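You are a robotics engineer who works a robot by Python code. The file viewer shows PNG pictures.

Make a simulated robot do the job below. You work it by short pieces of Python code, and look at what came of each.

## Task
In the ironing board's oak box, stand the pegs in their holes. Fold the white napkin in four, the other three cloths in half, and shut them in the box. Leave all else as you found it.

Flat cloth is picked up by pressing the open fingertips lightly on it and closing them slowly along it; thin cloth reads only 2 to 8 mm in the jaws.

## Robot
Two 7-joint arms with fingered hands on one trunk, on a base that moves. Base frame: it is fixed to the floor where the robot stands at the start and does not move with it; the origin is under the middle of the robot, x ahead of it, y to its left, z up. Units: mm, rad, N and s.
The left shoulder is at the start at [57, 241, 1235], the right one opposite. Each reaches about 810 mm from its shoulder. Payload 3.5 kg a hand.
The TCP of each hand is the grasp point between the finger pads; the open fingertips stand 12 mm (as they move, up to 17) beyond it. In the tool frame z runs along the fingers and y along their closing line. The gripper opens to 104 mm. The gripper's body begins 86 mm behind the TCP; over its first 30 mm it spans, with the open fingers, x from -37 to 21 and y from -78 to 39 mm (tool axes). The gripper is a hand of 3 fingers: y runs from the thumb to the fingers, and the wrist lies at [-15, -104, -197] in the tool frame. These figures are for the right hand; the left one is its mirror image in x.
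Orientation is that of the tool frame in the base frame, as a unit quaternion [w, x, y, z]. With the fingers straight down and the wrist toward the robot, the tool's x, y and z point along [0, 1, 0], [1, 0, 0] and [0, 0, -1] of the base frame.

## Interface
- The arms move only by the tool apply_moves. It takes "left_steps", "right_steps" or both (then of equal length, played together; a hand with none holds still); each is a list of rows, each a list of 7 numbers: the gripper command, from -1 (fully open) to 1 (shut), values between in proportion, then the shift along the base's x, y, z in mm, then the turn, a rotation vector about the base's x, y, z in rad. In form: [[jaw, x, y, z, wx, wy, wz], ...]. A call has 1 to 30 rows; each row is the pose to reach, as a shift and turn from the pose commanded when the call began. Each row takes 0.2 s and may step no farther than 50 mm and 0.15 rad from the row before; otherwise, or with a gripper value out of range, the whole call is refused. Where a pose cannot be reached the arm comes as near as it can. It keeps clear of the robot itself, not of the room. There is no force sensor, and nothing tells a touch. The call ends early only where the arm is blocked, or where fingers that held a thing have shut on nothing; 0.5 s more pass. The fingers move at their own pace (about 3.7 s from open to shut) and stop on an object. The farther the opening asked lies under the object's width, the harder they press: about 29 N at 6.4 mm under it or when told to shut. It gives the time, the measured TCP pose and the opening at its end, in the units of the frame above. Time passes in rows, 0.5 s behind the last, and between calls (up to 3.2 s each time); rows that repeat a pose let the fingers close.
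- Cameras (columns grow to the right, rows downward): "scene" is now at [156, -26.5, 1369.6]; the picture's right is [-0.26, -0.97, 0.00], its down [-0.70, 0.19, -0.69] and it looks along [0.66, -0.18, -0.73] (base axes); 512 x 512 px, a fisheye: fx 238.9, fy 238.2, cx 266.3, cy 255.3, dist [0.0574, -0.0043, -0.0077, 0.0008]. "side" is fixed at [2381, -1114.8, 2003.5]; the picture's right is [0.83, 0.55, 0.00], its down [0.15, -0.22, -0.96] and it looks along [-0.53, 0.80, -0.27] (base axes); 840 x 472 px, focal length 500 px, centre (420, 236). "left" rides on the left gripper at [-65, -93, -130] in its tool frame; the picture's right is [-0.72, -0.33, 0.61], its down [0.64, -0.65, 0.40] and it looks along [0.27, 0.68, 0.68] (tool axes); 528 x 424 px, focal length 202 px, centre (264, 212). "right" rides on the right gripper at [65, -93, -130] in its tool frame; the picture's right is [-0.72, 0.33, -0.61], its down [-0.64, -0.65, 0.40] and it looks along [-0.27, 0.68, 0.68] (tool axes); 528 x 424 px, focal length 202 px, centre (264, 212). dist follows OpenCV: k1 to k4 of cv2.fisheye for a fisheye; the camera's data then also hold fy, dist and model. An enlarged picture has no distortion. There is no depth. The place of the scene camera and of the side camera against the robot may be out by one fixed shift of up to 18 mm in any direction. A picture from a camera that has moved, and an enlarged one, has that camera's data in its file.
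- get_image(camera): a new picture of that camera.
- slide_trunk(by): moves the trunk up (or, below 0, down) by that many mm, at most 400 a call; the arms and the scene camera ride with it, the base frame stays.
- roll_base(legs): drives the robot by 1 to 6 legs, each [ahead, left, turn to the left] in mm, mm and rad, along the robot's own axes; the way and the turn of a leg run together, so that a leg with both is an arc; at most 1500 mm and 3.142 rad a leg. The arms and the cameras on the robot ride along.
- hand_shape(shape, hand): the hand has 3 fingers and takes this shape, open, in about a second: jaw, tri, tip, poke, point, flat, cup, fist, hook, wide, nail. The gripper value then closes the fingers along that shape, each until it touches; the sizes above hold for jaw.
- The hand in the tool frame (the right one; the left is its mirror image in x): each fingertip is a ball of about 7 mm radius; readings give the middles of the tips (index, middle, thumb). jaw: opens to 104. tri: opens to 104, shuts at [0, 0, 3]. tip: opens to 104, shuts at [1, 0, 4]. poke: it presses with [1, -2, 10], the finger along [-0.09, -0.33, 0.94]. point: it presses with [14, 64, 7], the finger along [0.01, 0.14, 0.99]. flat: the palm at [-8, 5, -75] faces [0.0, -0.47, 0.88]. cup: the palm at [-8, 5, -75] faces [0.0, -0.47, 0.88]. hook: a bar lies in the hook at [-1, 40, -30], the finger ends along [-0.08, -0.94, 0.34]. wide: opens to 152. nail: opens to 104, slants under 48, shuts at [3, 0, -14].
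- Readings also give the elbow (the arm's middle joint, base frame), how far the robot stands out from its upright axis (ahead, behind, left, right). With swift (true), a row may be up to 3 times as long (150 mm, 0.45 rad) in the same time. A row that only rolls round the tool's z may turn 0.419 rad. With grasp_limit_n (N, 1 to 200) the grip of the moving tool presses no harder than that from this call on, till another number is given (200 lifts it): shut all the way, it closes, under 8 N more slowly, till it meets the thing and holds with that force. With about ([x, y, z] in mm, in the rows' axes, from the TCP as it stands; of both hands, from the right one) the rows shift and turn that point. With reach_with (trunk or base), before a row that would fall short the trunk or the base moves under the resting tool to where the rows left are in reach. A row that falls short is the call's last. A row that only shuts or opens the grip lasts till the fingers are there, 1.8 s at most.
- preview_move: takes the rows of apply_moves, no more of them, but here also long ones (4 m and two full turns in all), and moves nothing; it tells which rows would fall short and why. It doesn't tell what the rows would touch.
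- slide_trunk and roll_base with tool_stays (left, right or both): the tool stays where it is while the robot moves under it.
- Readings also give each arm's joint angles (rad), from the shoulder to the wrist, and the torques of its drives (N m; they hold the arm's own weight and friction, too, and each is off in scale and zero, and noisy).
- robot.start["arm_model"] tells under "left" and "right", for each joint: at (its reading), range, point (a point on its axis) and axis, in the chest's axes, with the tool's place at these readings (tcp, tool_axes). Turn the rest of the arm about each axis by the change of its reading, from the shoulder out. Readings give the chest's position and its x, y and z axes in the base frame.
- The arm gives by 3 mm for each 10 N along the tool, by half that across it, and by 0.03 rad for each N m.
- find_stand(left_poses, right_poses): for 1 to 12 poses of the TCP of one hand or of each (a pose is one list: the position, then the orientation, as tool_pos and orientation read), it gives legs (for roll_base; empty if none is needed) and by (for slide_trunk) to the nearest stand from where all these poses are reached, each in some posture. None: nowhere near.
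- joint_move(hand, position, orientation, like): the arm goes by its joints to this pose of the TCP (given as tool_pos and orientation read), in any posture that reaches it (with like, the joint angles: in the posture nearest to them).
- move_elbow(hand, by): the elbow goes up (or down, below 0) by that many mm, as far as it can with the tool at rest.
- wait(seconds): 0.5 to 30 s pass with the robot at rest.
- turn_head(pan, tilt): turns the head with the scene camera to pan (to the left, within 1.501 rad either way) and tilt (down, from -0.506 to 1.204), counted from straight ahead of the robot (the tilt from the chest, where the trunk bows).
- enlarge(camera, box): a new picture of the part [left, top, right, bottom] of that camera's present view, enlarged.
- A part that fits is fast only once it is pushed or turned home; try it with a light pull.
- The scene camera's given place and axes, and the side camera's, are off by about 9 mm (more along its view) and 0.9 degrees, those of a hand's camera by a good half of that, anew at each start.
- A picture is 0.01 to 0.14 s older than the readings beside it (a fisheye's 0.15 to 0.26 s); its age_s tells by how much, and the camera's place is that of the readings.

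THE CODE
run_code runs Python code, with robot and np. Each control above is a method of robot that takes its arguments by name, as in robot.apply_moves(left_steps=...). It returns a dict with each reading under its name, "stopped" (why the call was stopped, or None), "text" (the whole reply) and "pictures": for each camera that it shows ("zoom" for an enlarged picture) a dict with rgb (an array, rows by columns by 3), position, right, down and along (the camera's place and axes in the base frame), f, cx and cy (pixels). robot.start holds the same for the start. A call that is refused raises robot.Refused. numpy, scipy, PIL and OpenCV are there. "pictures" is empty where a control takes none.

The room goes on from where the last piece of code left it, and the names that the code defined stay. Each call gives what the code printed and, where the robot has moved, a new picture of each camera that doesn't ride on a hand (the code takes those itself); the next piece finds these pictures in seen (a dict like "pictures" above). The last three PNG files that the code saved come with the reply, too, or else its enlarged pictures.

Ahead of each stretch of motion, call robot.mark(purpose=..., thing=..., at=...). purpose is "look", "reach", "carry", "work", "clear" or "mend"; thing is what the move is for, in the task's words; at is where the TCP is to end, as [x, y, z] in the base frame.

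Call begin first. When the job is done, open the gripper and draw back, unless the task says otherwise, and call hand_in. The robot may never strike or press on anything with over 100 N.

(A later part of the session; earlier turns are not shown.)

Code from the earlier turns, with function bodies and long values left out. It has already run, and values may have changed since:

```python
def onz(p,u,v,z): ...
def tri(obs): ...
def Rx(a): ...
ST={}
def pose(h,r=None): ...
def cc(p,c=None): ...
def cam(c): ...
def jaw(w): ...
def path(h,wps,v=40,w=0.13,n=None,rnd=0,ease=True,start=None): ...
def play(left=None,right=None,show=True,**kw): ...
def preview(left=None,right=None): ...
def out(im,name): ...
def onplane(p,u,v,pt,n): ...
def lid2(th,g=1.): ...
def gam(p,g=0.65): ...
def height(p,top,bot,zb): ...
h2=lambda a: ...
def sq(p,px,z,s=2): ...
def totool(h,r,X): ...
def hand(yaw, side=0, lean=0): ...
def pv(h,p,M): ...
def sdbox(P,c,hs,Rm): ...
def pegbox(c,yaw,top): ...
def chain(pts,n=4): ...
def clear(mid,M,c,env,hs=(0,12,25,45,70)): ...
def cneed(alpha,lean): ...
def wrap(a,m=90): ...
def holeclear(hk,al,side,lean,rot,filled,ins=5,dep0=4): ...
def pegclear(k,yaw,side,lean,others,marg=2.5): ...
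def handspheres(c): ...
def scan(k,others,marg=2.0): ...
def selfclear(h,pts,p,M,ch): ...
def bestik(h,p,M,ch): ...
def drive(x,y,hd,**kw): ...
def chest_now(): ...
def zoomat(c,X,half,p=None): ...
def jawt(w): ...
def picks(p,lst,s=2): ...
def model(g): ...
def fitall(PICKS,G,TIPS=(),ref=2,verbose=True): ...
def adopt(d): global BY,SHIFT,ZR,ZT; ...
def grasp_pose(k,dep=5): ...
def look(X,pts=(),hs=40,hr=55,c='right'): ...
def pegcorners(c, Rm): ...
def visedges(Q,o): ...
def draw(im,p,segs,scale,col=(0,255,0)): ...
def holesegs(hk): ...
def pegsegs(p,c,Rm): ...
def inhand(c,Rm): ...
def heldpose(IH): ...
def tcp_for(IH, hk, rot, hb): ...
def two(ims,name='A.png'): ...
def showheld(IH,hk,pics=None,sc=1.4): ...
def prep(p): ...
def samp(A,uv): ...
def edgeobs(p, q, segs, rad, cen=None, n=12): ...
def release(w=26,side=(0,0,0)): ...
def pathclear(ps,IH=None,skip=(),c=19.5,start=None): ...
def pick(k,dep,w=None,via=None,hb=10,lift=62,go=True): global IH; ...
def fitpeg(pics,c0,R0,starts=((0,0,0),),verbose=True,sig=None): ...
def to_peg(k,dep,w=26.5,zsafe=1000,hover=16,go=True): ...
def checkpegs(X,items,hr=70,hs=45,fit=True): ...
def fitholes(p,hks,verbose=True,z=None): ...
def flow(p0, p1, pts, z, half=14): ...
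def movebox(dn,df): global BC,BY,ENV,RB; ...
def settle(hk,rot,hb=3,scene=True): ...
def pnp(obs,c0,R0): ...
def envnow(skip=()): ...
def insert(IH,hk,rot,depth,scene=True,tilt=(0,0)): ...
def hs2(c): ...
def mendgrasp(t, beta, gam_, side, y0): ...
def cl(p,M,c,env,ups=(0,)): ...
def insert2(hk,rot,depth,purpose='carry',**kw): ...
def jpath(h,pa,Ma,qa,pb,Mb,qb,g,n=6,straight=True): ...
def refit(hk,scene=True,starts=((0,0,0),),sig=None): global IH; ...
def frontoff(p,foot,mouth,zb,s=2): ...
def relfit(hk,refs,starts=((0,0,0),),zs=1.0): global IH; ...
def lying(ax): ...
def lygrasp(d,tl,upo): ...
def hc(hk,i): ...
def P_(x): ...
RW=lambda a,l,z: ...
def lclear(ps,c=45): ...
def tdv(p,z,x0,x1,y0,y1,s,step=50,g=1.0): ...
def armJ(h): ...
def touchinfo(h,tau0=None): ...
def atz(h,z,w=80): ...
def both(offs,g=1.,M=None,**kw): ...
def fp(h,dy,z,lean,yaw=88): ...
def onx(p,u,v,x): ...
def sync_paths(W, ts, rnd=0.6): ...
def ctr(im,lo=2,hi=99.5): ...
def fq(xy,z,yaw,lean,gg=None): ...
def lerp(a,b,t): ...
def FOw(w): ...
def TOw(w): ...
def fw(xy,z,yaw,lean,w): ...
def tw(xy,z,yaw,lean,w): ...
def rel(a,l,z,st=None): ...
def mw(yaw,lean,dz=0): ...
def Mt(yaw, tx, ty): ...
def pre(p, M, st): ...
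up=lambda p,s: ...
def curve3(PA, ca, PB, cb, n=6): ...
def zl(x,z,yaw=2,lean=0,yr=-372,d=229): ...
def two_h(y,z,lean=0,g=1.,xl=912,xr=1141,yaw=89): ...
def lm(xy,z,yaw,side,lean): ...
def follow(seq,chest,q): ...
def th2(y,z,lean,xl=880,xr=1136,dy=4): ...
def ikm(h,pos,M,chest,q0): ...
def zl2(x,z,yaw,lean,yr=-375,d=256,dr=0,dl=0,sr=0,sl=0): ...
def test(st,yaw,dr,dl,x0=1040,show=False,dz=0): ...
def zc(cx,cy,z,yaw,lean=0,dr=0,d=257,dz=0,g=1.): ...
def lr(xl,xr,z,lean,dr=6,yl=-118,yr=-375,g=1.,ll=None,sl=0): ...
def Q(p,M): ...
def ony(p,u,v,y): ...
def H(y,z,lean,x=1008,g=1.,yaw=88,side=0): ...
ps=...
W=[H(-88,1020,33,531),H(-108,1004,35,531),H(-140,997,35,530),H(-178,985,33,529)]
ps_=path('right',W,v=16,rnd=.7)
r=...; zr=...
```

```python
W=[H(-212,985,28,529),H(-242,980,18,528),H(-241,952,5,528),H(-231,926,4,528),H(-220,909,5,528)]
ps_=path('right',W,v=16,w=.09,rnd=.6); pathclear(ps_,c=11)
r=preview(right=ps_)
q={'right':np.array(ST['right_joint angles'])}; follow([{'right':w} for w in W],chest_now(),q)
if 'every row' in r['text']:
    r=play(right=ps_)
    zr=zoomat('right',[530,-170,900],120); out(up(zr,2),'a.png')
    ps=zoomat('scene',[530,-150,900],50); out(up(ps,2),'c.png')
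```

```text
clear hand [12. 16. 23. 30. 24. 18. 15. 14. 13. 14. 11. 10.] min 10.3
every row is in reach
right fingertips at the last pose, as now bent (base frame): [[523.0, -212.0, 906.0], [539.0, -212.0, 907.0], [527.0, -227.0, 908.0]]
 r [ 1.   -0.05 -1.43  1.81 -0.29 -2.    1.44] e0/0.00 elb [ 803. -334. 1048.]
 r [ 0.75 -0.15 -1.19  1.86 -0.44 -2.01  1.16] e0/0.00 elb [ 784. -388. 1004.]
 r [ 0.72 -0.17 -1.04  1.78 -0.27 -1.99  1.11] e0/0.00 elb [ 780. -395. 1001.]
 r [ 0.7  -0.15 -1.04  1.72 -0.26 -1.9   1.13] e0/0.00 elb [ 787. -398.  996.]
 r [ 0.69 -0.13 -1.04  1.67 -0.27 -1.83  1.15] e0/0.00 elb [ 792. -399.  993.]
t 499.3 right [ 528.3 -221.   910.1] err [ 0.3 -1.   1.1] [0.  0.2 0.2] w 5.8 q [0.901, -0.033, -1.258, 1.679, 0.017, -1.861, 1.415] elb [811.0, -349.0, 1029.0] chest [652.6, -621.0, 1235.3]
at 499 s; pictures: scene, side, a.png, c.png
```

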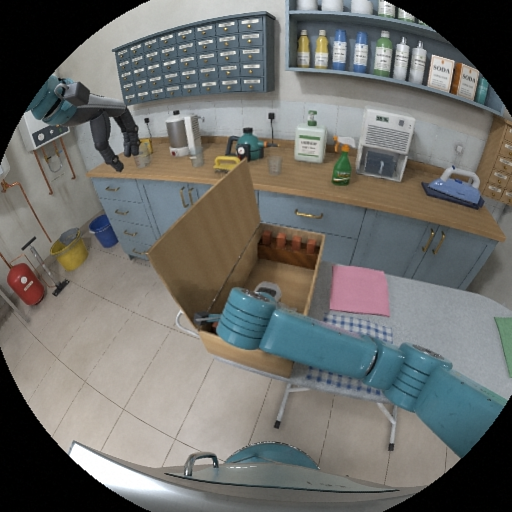

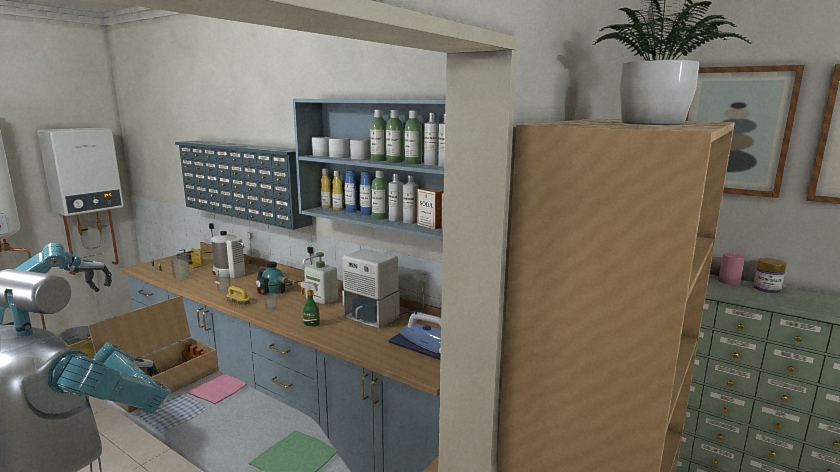

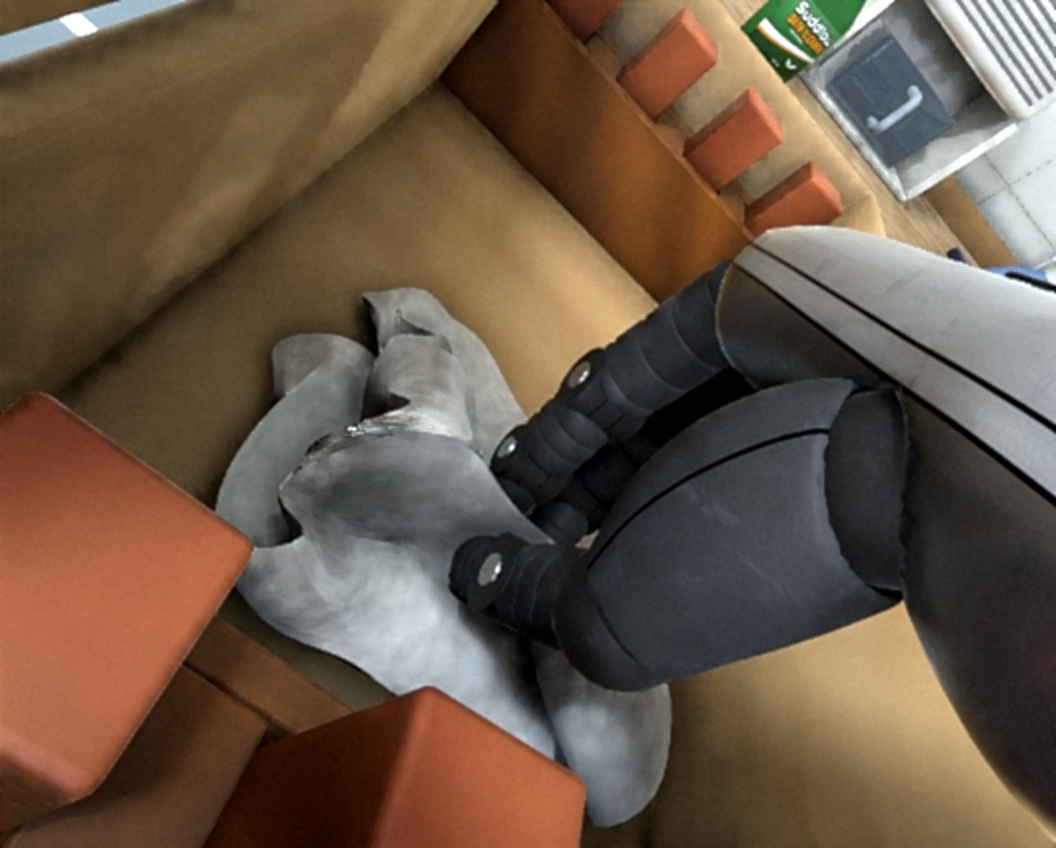

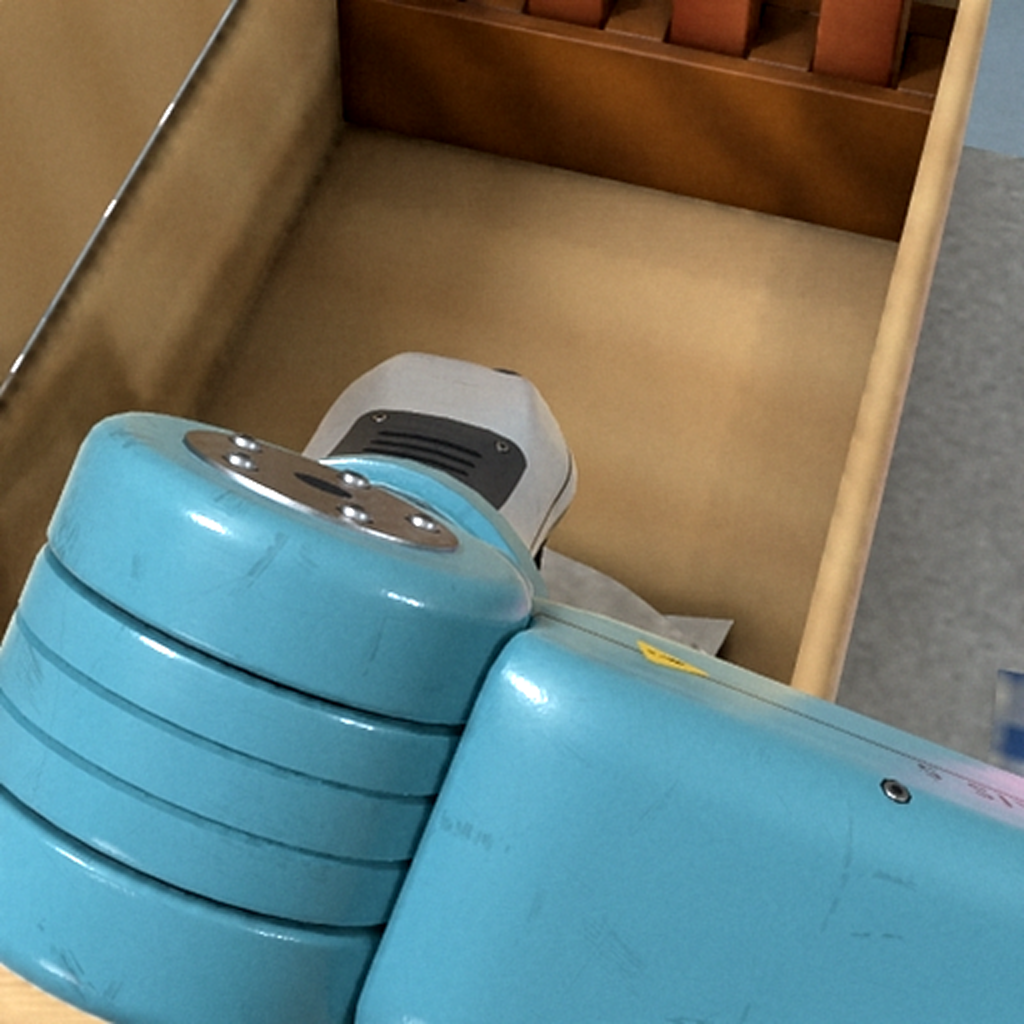

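```python
for z in (920,930,940,950):
  for y in (-248,-256,-264):
    for lean in (-10,-18):
        p=H(y,z,lean,528,side=0); 
        c=[min((sdbox(s[:,:3]@p[1].T+p[0],*e)-s[:,3]).min() for e in envnow()) for s in(handspheres(11),handspheres(17))]
        print(z,y,lean,np.round(c,0),end=' | ')
  print()
for u,v in[(273,350),(365,295),(420,292),(500,385),(235,590),(400,692)]: print([onz(cc(zr),u/2,v/2,z).round(0) for z in(890,900,910)])
print(onz(cc(ps),366,310,890),onz(cc(ps),275,276,892))
```

```text
920 -248 -10 [6. 1.] | 920 -248 -18 [10.  5.] | 920 -256 -10 [-1. -6.] | 920 -256 -18 [ 3. -2.] | 920 -264 -10 [ -8. -11.] | 920 -264 -18 [-5. -9.] | 
930 -248 -10 [11.  6.] | 930 -248 -18 [14.  9.] | 930 -256 -10 [ 4. -1.] | 930 -256 -18 [6. 1.] | 930 -264 -10 [-3. -8.] | 930 -264 -18 [-2. -7.] | 
940 -248 -10 [13.  8.] | 940 -248 -18 [16. 11.] | 940 -256 -10 [6. 0.] | 940 -256 -18 [8. 3.] | 940 -264 -10 [-2. -5.] | 940 -264 -18 [ 1. -3.] | 
950 -248 -10 [15.  9.] | 950 -248 -18 [18. 13.] | 950 -256 -10 [7. 2.] | 950 -256 -18 [11.  6.] | 950 -264 -10 [-0. -4.] | 950 -264 -18 [ 3. -1.] | 
[array([ 461., -199.,  890.]), array([ 461., -208.,  900.]), array([ 460., -217.,  910.])]
[array([ 471., -161.,  890.]), array([ 470., -173.,  900.]), array([ 469., -184.,  910.])]
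[array([ 484., -143.,  890.]), array([ 482., -156.,  900.]), array([ 480., -169.,  910.])]
[array([ 521., -152.,  890.]), array([ 517., -165.,  900.]), array([ 512., -177.,  910.])]
[array([ 484., -255.,  890.]), array([ 482., -260.,  900.]), array([ 480., -264.,  910.])]
[array([ 526., -254.,  890.]), array([ 521., -259.,  900.]), array([ 516., -264.,  910.])]
[ 592.23 -166.08  890.  ] [ 544.39 -159.87  892.  ]
at 499 s; pictures: none, as the robot has not moved
```

```python
robot.mark(purpose='mend',thing='white napkin',at=[532.,66.,1130.])
W=[H(-218,950,10,528),H(-190,1020,22,529),H(-140,1100,28,531),H(-70,1138,32,532),H(20,1138,35,533),H(66,1130,36,534)]
ps_=path('right',W,v=38,rnd=.7); pathclear(ps_,c=11)
r=preview(right=ps_)
if 'every row' in r['text']:
    r=play(right=ps_)
    zr=zoomat('right',[534,85,1060],110); out(up(zr,2),'a.png')
    sd=zoomat('side',[534,70,1050],32); out(up(sd,1),'b.png')
    ps=zoomat('scene',[534,60,1050],40); out(up(ps,2),'c.png')
```

```text
clear hand [12. 16. 20. 24. 28. 32. 35. 38. 39. 38. 35. 33. 32.] min 11.1
every row is in reach
right fingertips at the last pose, as now bent (base frame): [[528.0, 74.0, 1132.0], [545.0, 74.0, 1133.0], [532.0, 61.0, 1126.0]]
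t 502.4 right [ 534.6   64.8 1130.9] err [ 0.6 -1.2  0.9] [-0.1 -0.  -0.2] w 5.5 q [1.569, -0.08, -1.365, 0.915, 0.14, -1.236, 1.347] elb [783.0, -276.0, 1207.0] chest [652.6, -620.9, 1234.8]
at 503 s; pictures: scene, side, a.png, b.png, c.png
```

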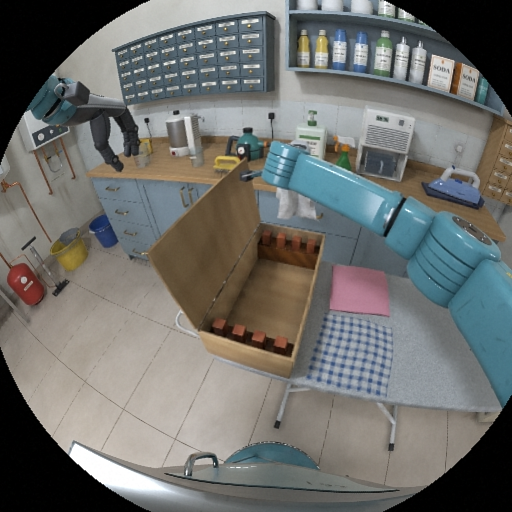

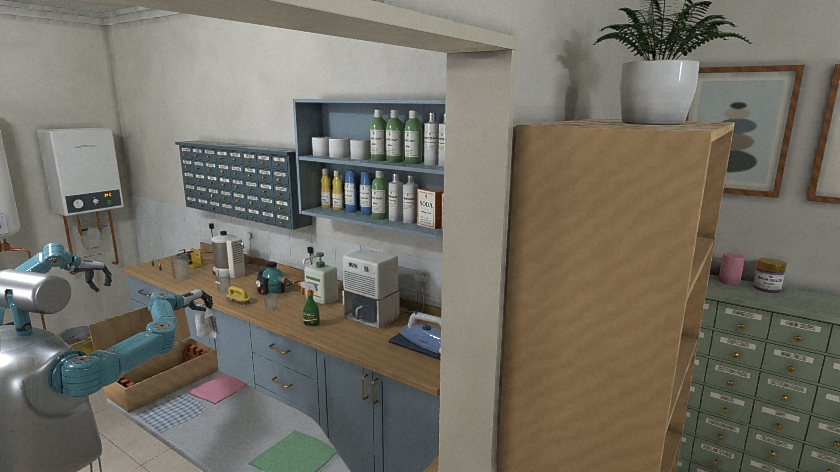

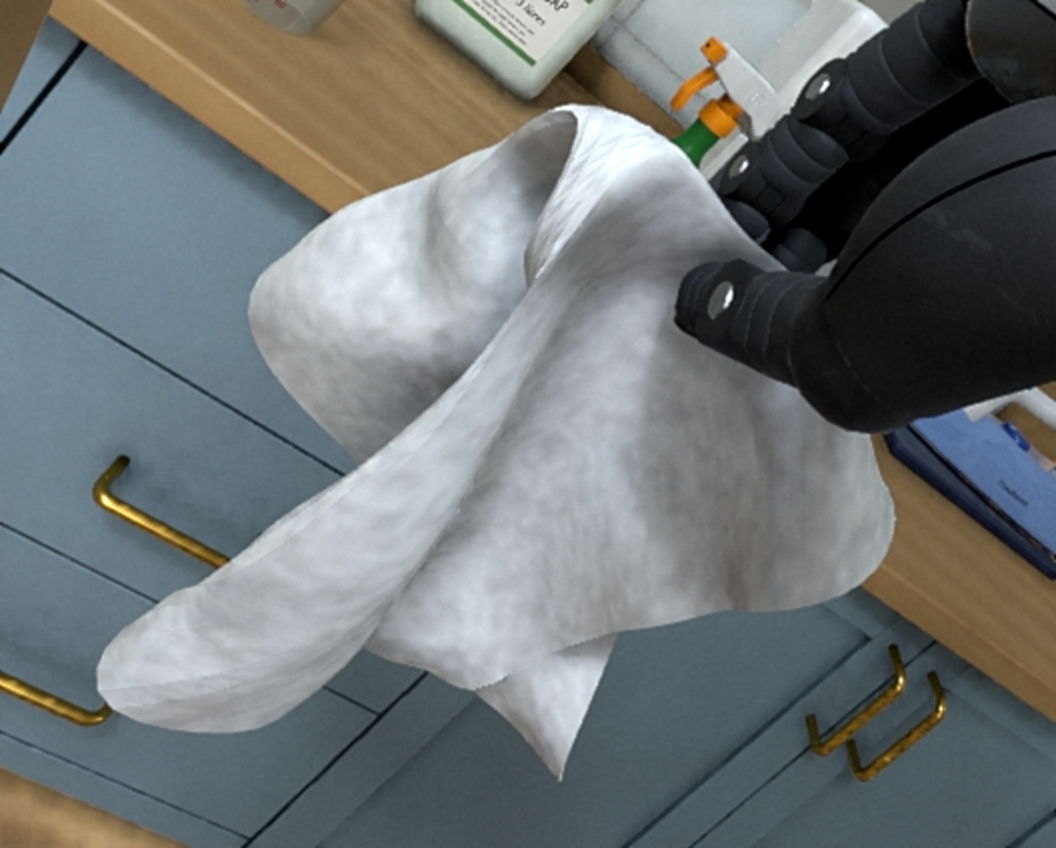

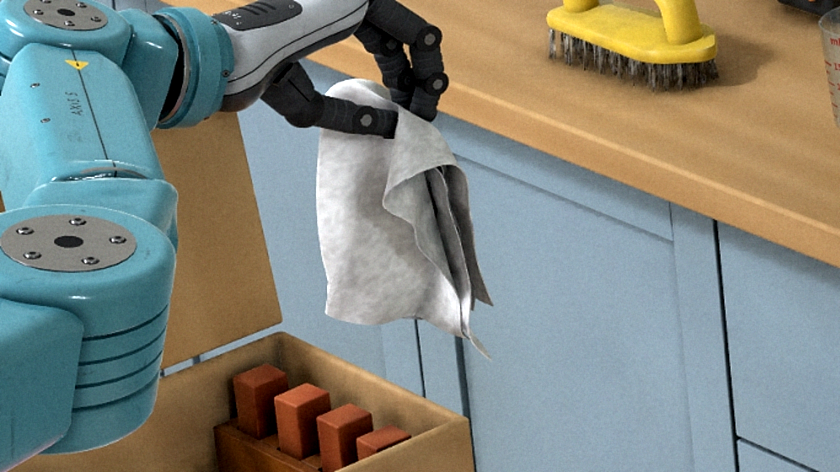

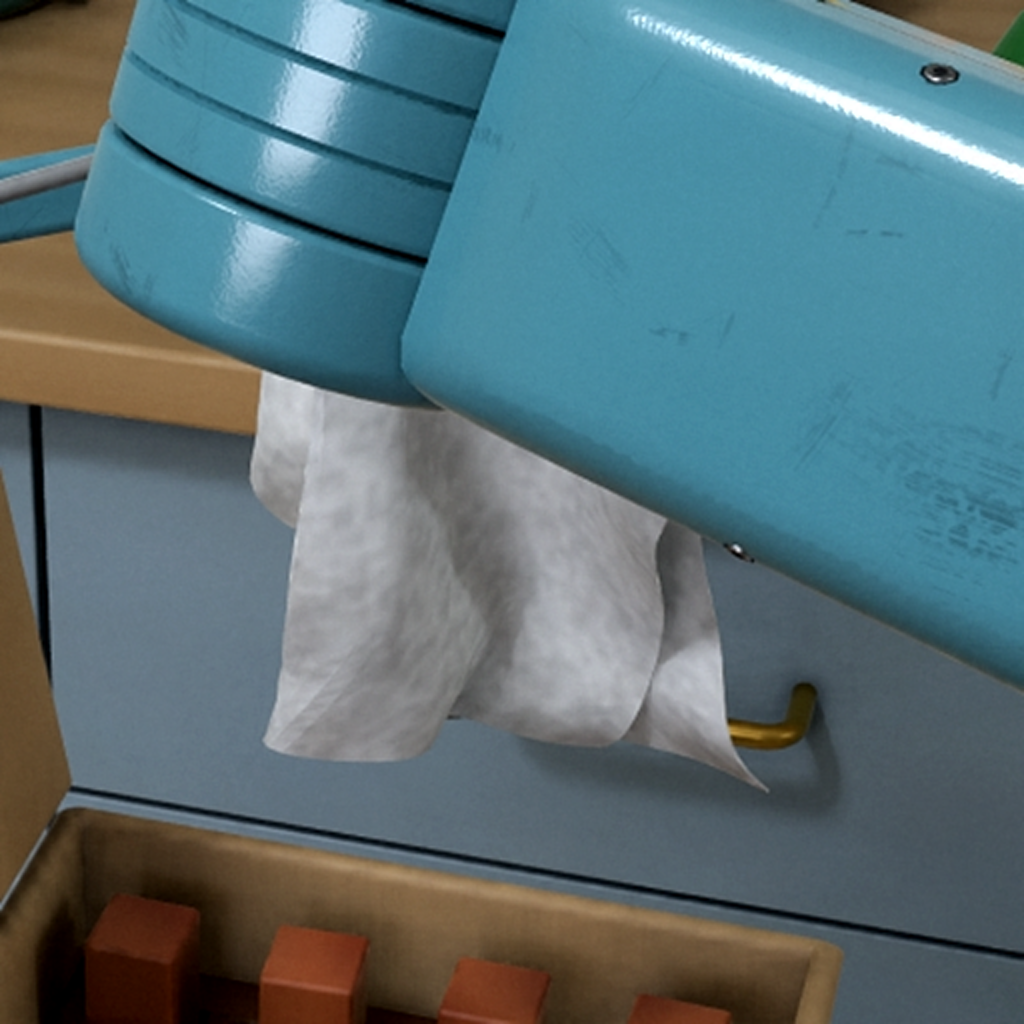

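```python
T=pose('right')[0]
print(tri([(cc(ps),133,371.5),(cc(zr),51.5,347.5),(cc(sd),326,315)]), tri([(cc(ps),384,396),(cc(zr),280,389),(cc(sd),490,358)]))
```

```text
(array([ 489.67,   33.55, 1003.65]), array([1.21, 0.57, 1.43])) (array([602.56,  61.81, 993.86]), array([1.2 , 0.76, 0.72]))
at 503 s; pictures: none, as the robot has not moved
```

```python
W=[H(80,1112,37,533),H(76,1084,38,532),H(32,1074,38,531),H(-15,1068,38,530),H(-55,1052,38,529),H(-88,1022,38,528),H(-112,990,37,527)]
ps_=path('right',W,v=20,rnd=.6); pathclear(ps_,c=11)
r=preview(right=ps_)
if 'every row' in r['text']:
    r=play(right=ps_)
    zr=zoomat('right',[530,-50,960],100); out(up(zr,2),'a.png')
    sd=zoomat('side',[530,-60,970],32); out(up(sd,1),'b.png')
```

```text
clear hand [30. 26. 23. 20. 20. 19. 19. 19. 18. 17. 16. 14. 11.  9.  7.  6.] min 6.0
every row is in reach
right fingertips at the last pose, as now bent (base frame): [[521.0, -103.0, 992.0], [538.0, -104.0, 993.0], [525.0, -117.0, 986.0]]
t 506.6 right [ 526.8 -113.1  990.4] err [-0.2 -1.1  0.4] [0.1 0.  0.2] w 5.5 q [1.271, 0.01, -1.628, 1.566, -0.112, -1.759, 1.688] elb [813.0, -292.0, 1112.0] chest [652.5, -620.8, 1234.8]
at 507 s; pictures: scene, side, a.png, b.png
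```

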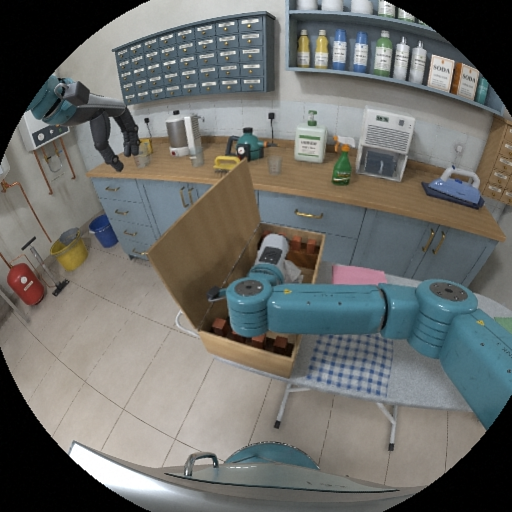

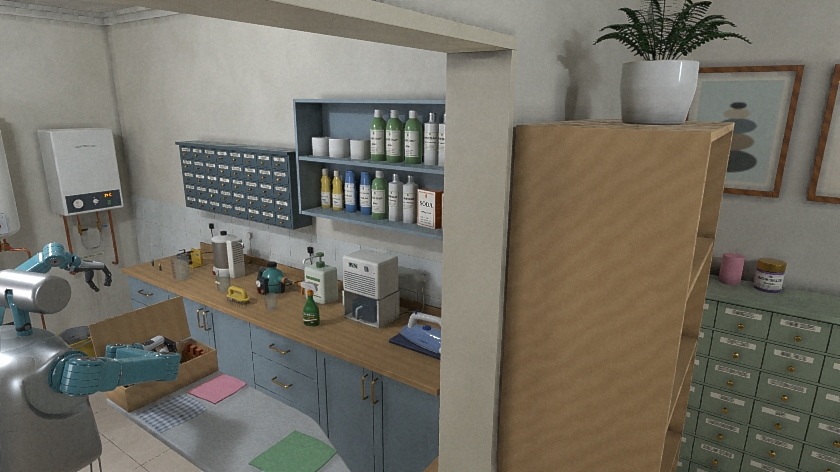

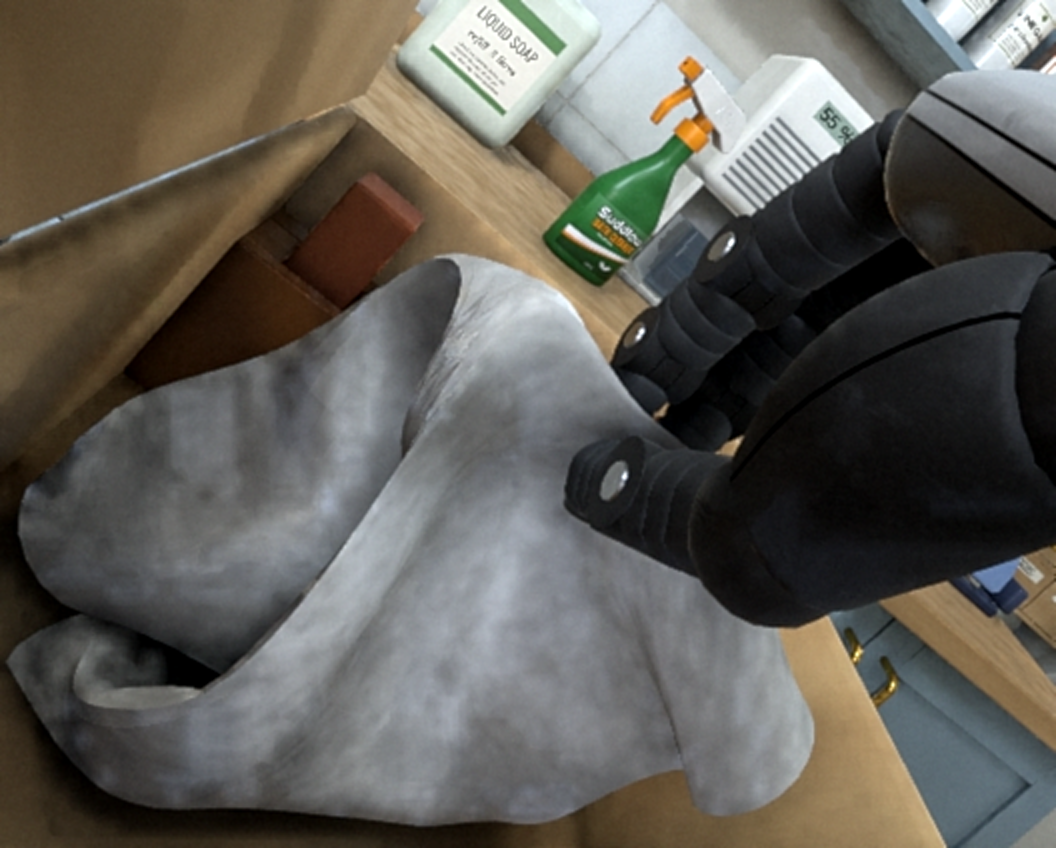

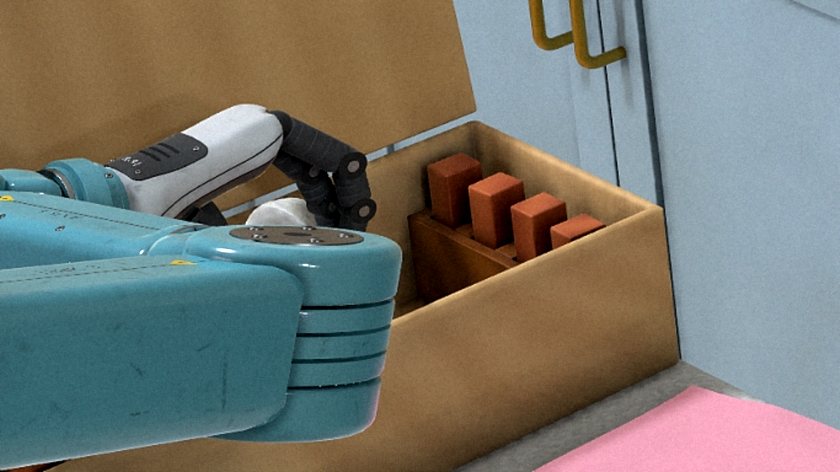

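```python
for u,v in[(10,662),(22,500),(130,800),(280,812),(450,824),(560,815)]: print([onz(cc(zr),u/2,v/2,z).round(0) for z in(888,900,915)])
pr=cam('right'); out(up(pr,2),'a.png')
ps=zoomat('scene',[545,-80,920],40); out(up(ps,2),'c.png')
```

```text
[array([ 466., -117.,  888.]), array([ 465., -129.,  900.]), array([ 464., -143.,  915.])]
[array([447., -81., 888.]), array([448., -96., 900.]), array([ 449., -114.,  915.])]
[array([ 496., -130.,  888.]), array([ 493., -141.,  900.]), array([ 489., -154.,  915.])]
[array([ 525., -118.,  888.]), array([ 519., -130.,  900.]), array([ 512., -144.,  915.])]
[array([ 568., -100.,  888.]), array([ 559., -113.,  900.]), array([ 547., -129.,  915.])]
[array([605., -79., 888.]), array([593., -94., 900.]), array([ 578., -112.,  915.])]
at 507 s; pictures: a.png, c.png
```

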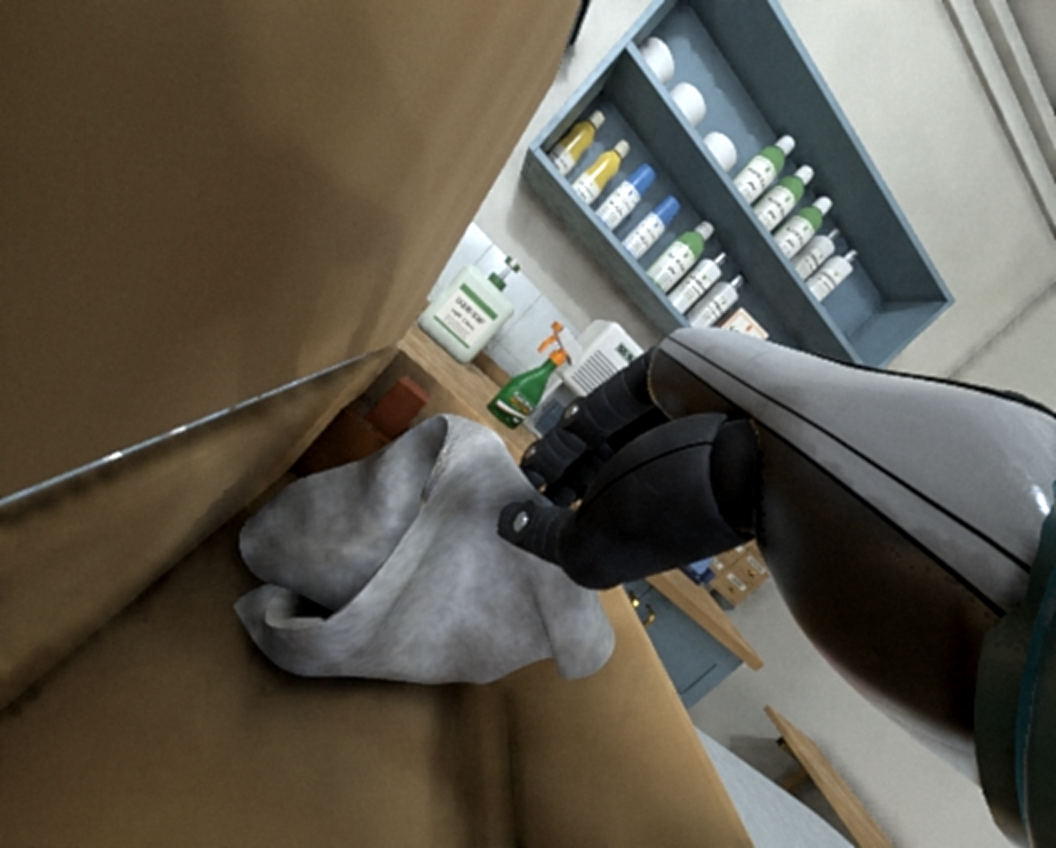

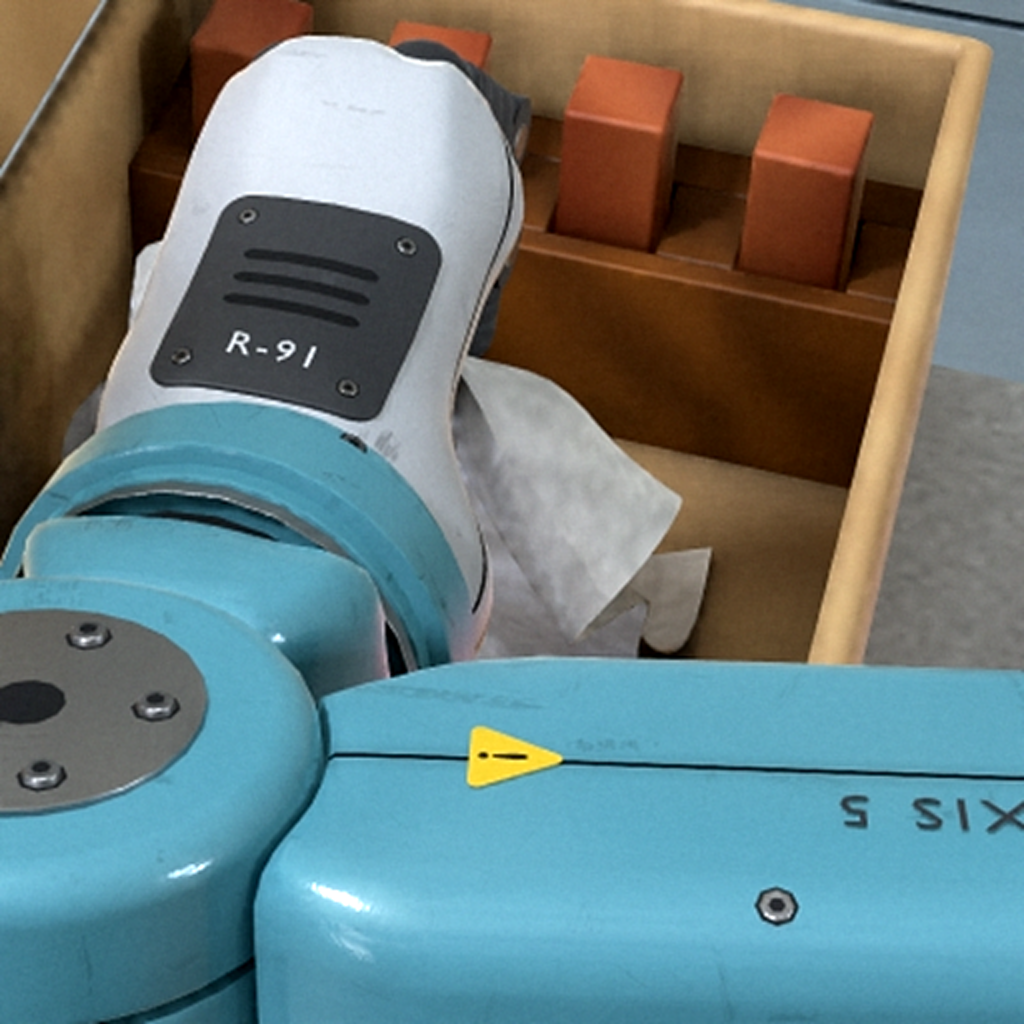

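```python
robot.mark(purpose='carry',thing='white napkin',at=[531.,-230.,911.])
W=[H(-150,980,30,530),H(-186,956,19,531),H(-214,932,8,531),H(-230,912,2,531)]
ps_=path('right',W,v=18,w=.09,rnd=.6); pathclear(ps_,c=11)
r=preview(right=ps_)
if 'every row' in r['text']:
    r=play(right=ps_)
    zr=zoomat('right',[530,-170,900],120); out(up(zr,2),'a.png')
    ps=zoomat('scene',[530,-150,900],50); out(up(ps,2),'c.png')
```

```text
clear hand [ 7.  9. 12. 13. 14. 15. 16. 16. 15. 13.] min 6.5
every row is in reach
right fingertips at the last pose, as now bent (base frame): [[525.0, -222.0, 908.0], [542.0, -222.0, 909.0], [529.0, -237.0, 911.0]]
t 509.4 right [ 531.6 -230.6  912.8] err [ 0.6 -0.6  0.8] [-0.1  0.   0.1] w 5.3 q [1.072, 0.012, -1.405, 1.703, 0.281, -1.862, 1.606] elb [819.0, -317.0, 1066.0] chest [652.6, -621.0, 1235.4]
at 509 s; pictures: scene, side, a.png, c.png
```

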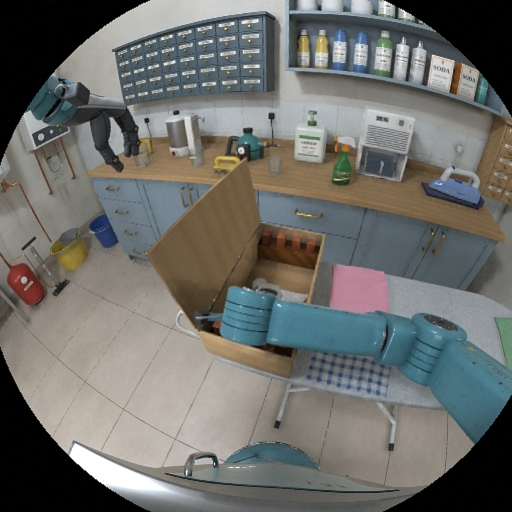

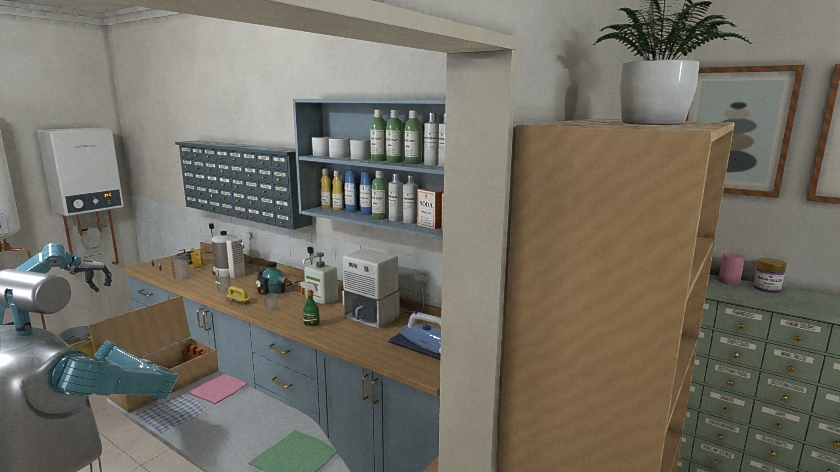

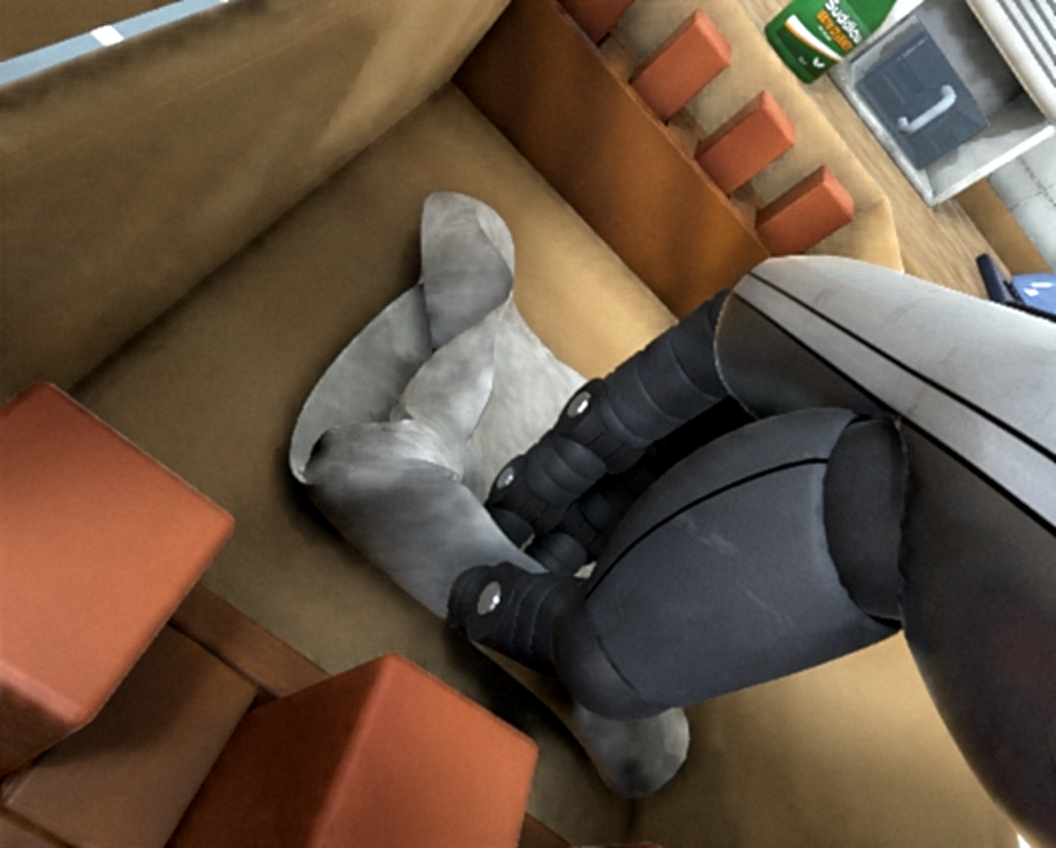

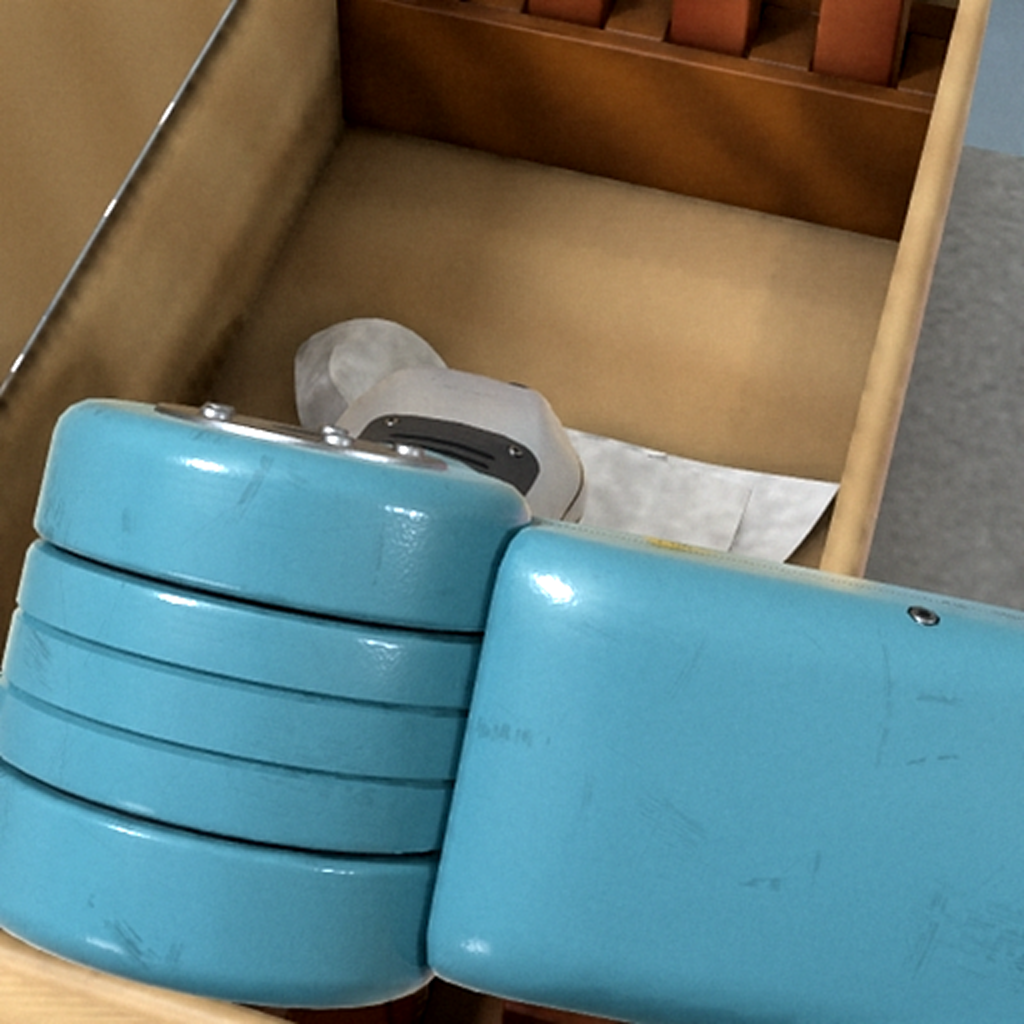

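```python
robot.mark(purpose='clear',thing='white napkin',at=[660.,-200.,1060.])
W=[H(-230,908,0,531,jaw(14)),H(-228,909,-1,531,jaw(24)),H(-226,940,-1,533,jaw(26)),H(-215,1020,0,550,jaw(30)),H(-215,1060,4,610,jaw(36)),H(-230,1060,8,700,jaw(44))]
o=sync_paths({'right':W},[3,5,8,11,13.5,17],rnd=.4)
pathclear(o['right'],c=21)
r=preview(**o)
if 'every row' in r['text']:
    r=play(**o)
    ps=zoomat('scene',[530,-170,900],50); out(up(ps,2),'c.png')
    zr=zoomat('right',[530,-170,900],70); out(up(zr,2),'a.png')
```

```text
clear hand [  5.   4.   4.   5.   7.  11.  13.  19.  31.  44.  60.  60.  68.  73.  84.  99. 106.] min 4.5
every row is in reach
right fingertips at the last pose, as now bent (base frame): [[694.0, -222.0, 1057.0], [711.0, -222.0, 1058.0], [698.0, -237.0, 1058.0]]
t 513.3 right [ 700.1 -231.2 1060.5] err [ 0.1 -1.2  0.5] [-0.1  0.2  0.2] w 44.2 q [1.885, 0.557, -1.751, 2.4, 0.942, -1.752, 2.028] elb [973.0, -275.0, 1288.0] chest [652.8, -621.9, 1238.5]
at 513 s; pictures: scene, side, c.png, a.png
```

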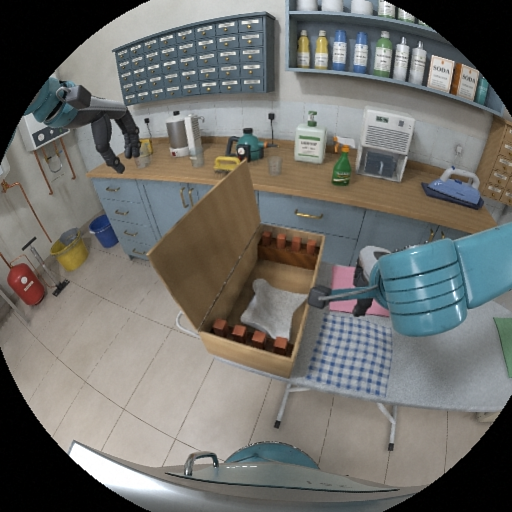

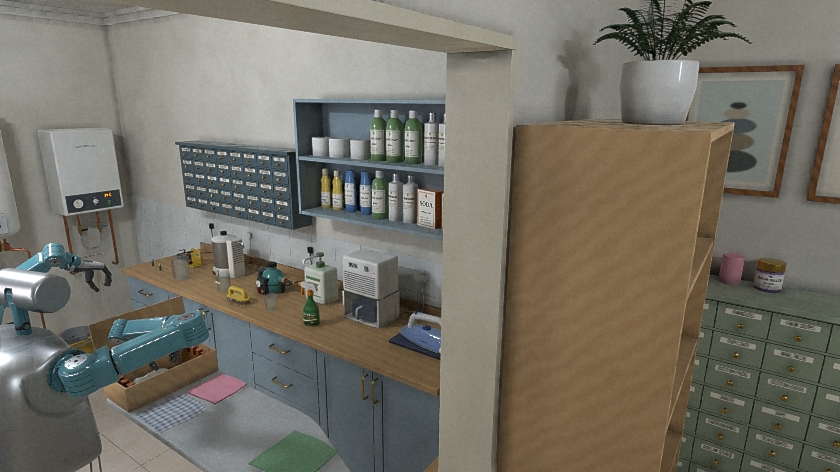

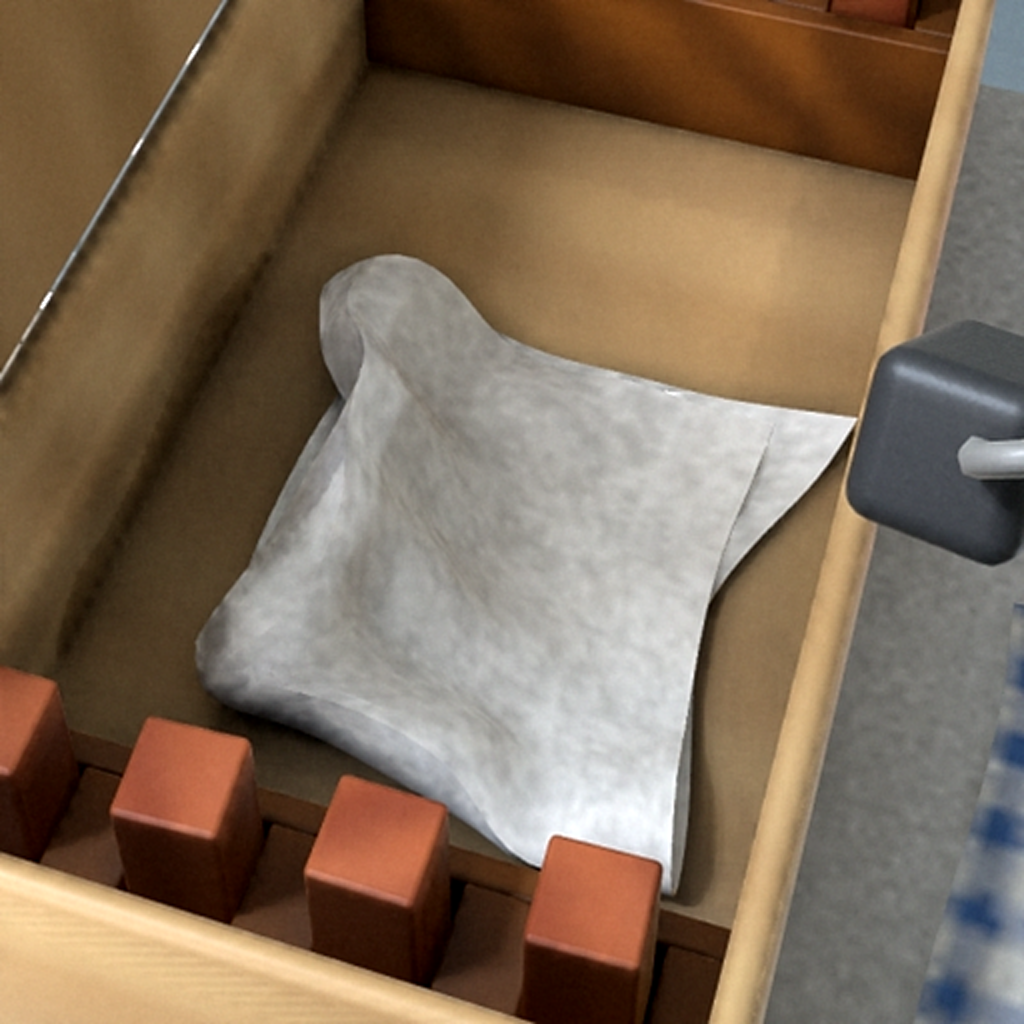

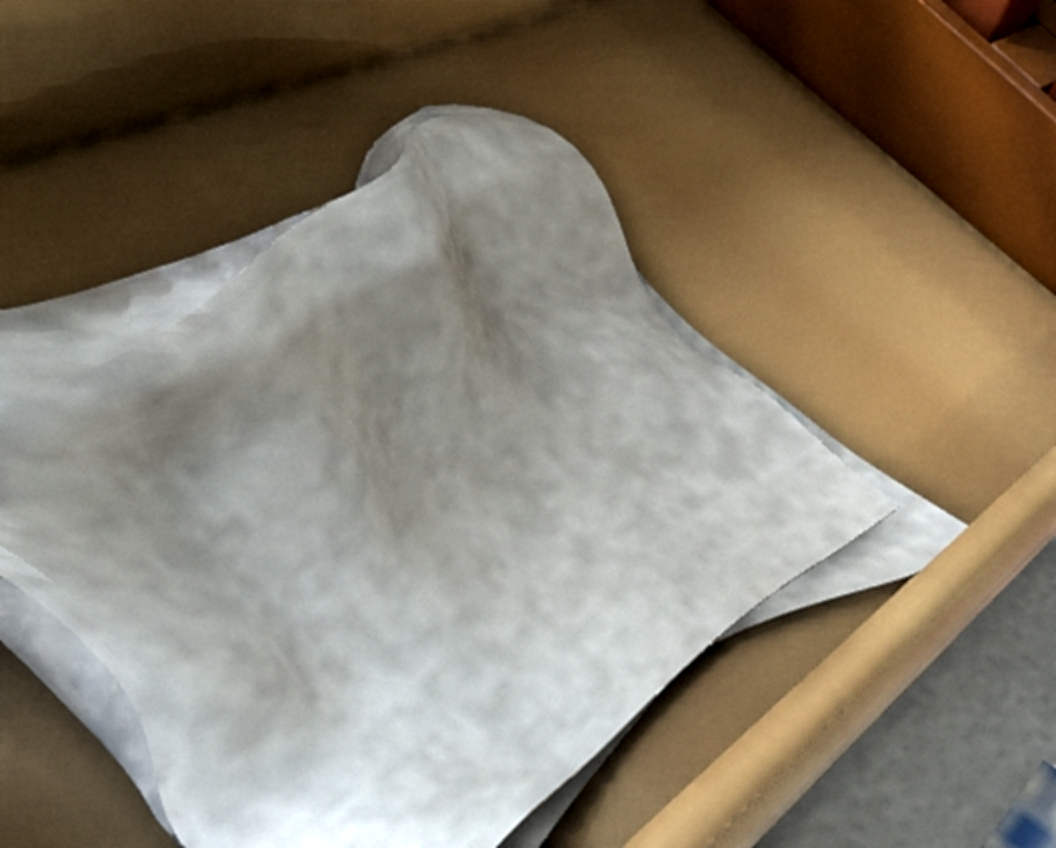

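```python
print('loop top',tri([(cc(ps),195,127.5),(cc(zr),235,53)]))
print('top corner',tri([(cc(ps),387,212),(cc(zr),449,255)]))
for n,(u,v,z) in {'spineL':(200,680,900),'spineR':(675,893,895),'far mid':(600,375,890),'stick':(852,418,890),'loop base':(500,337,893)}.items(): print(n,onz(cc(ps),u/2,v/2,z).round(0))
pr=cam('right'); out(up(pr,2),'a.png')
sd=zoomat('side',[745,-60,885],24); out(up(sd,1),'b.png')
```

```text
loop top (array([ 493.94, -149.06,  949.73]), array([2.75, 2.75]))
top corner (array([ 591.47, -133.6 ,  900.57]), array([0.52, 0.52]))
spineL [ 475. -243.  900.]
spineR [ 593. -261.  895.]
far mid [ 543. -121.  890.]
stick [ 610. -117.  890.]
loop base [ 514. -118.  893.]
at 513 s; pictures: a.png, b.png
```

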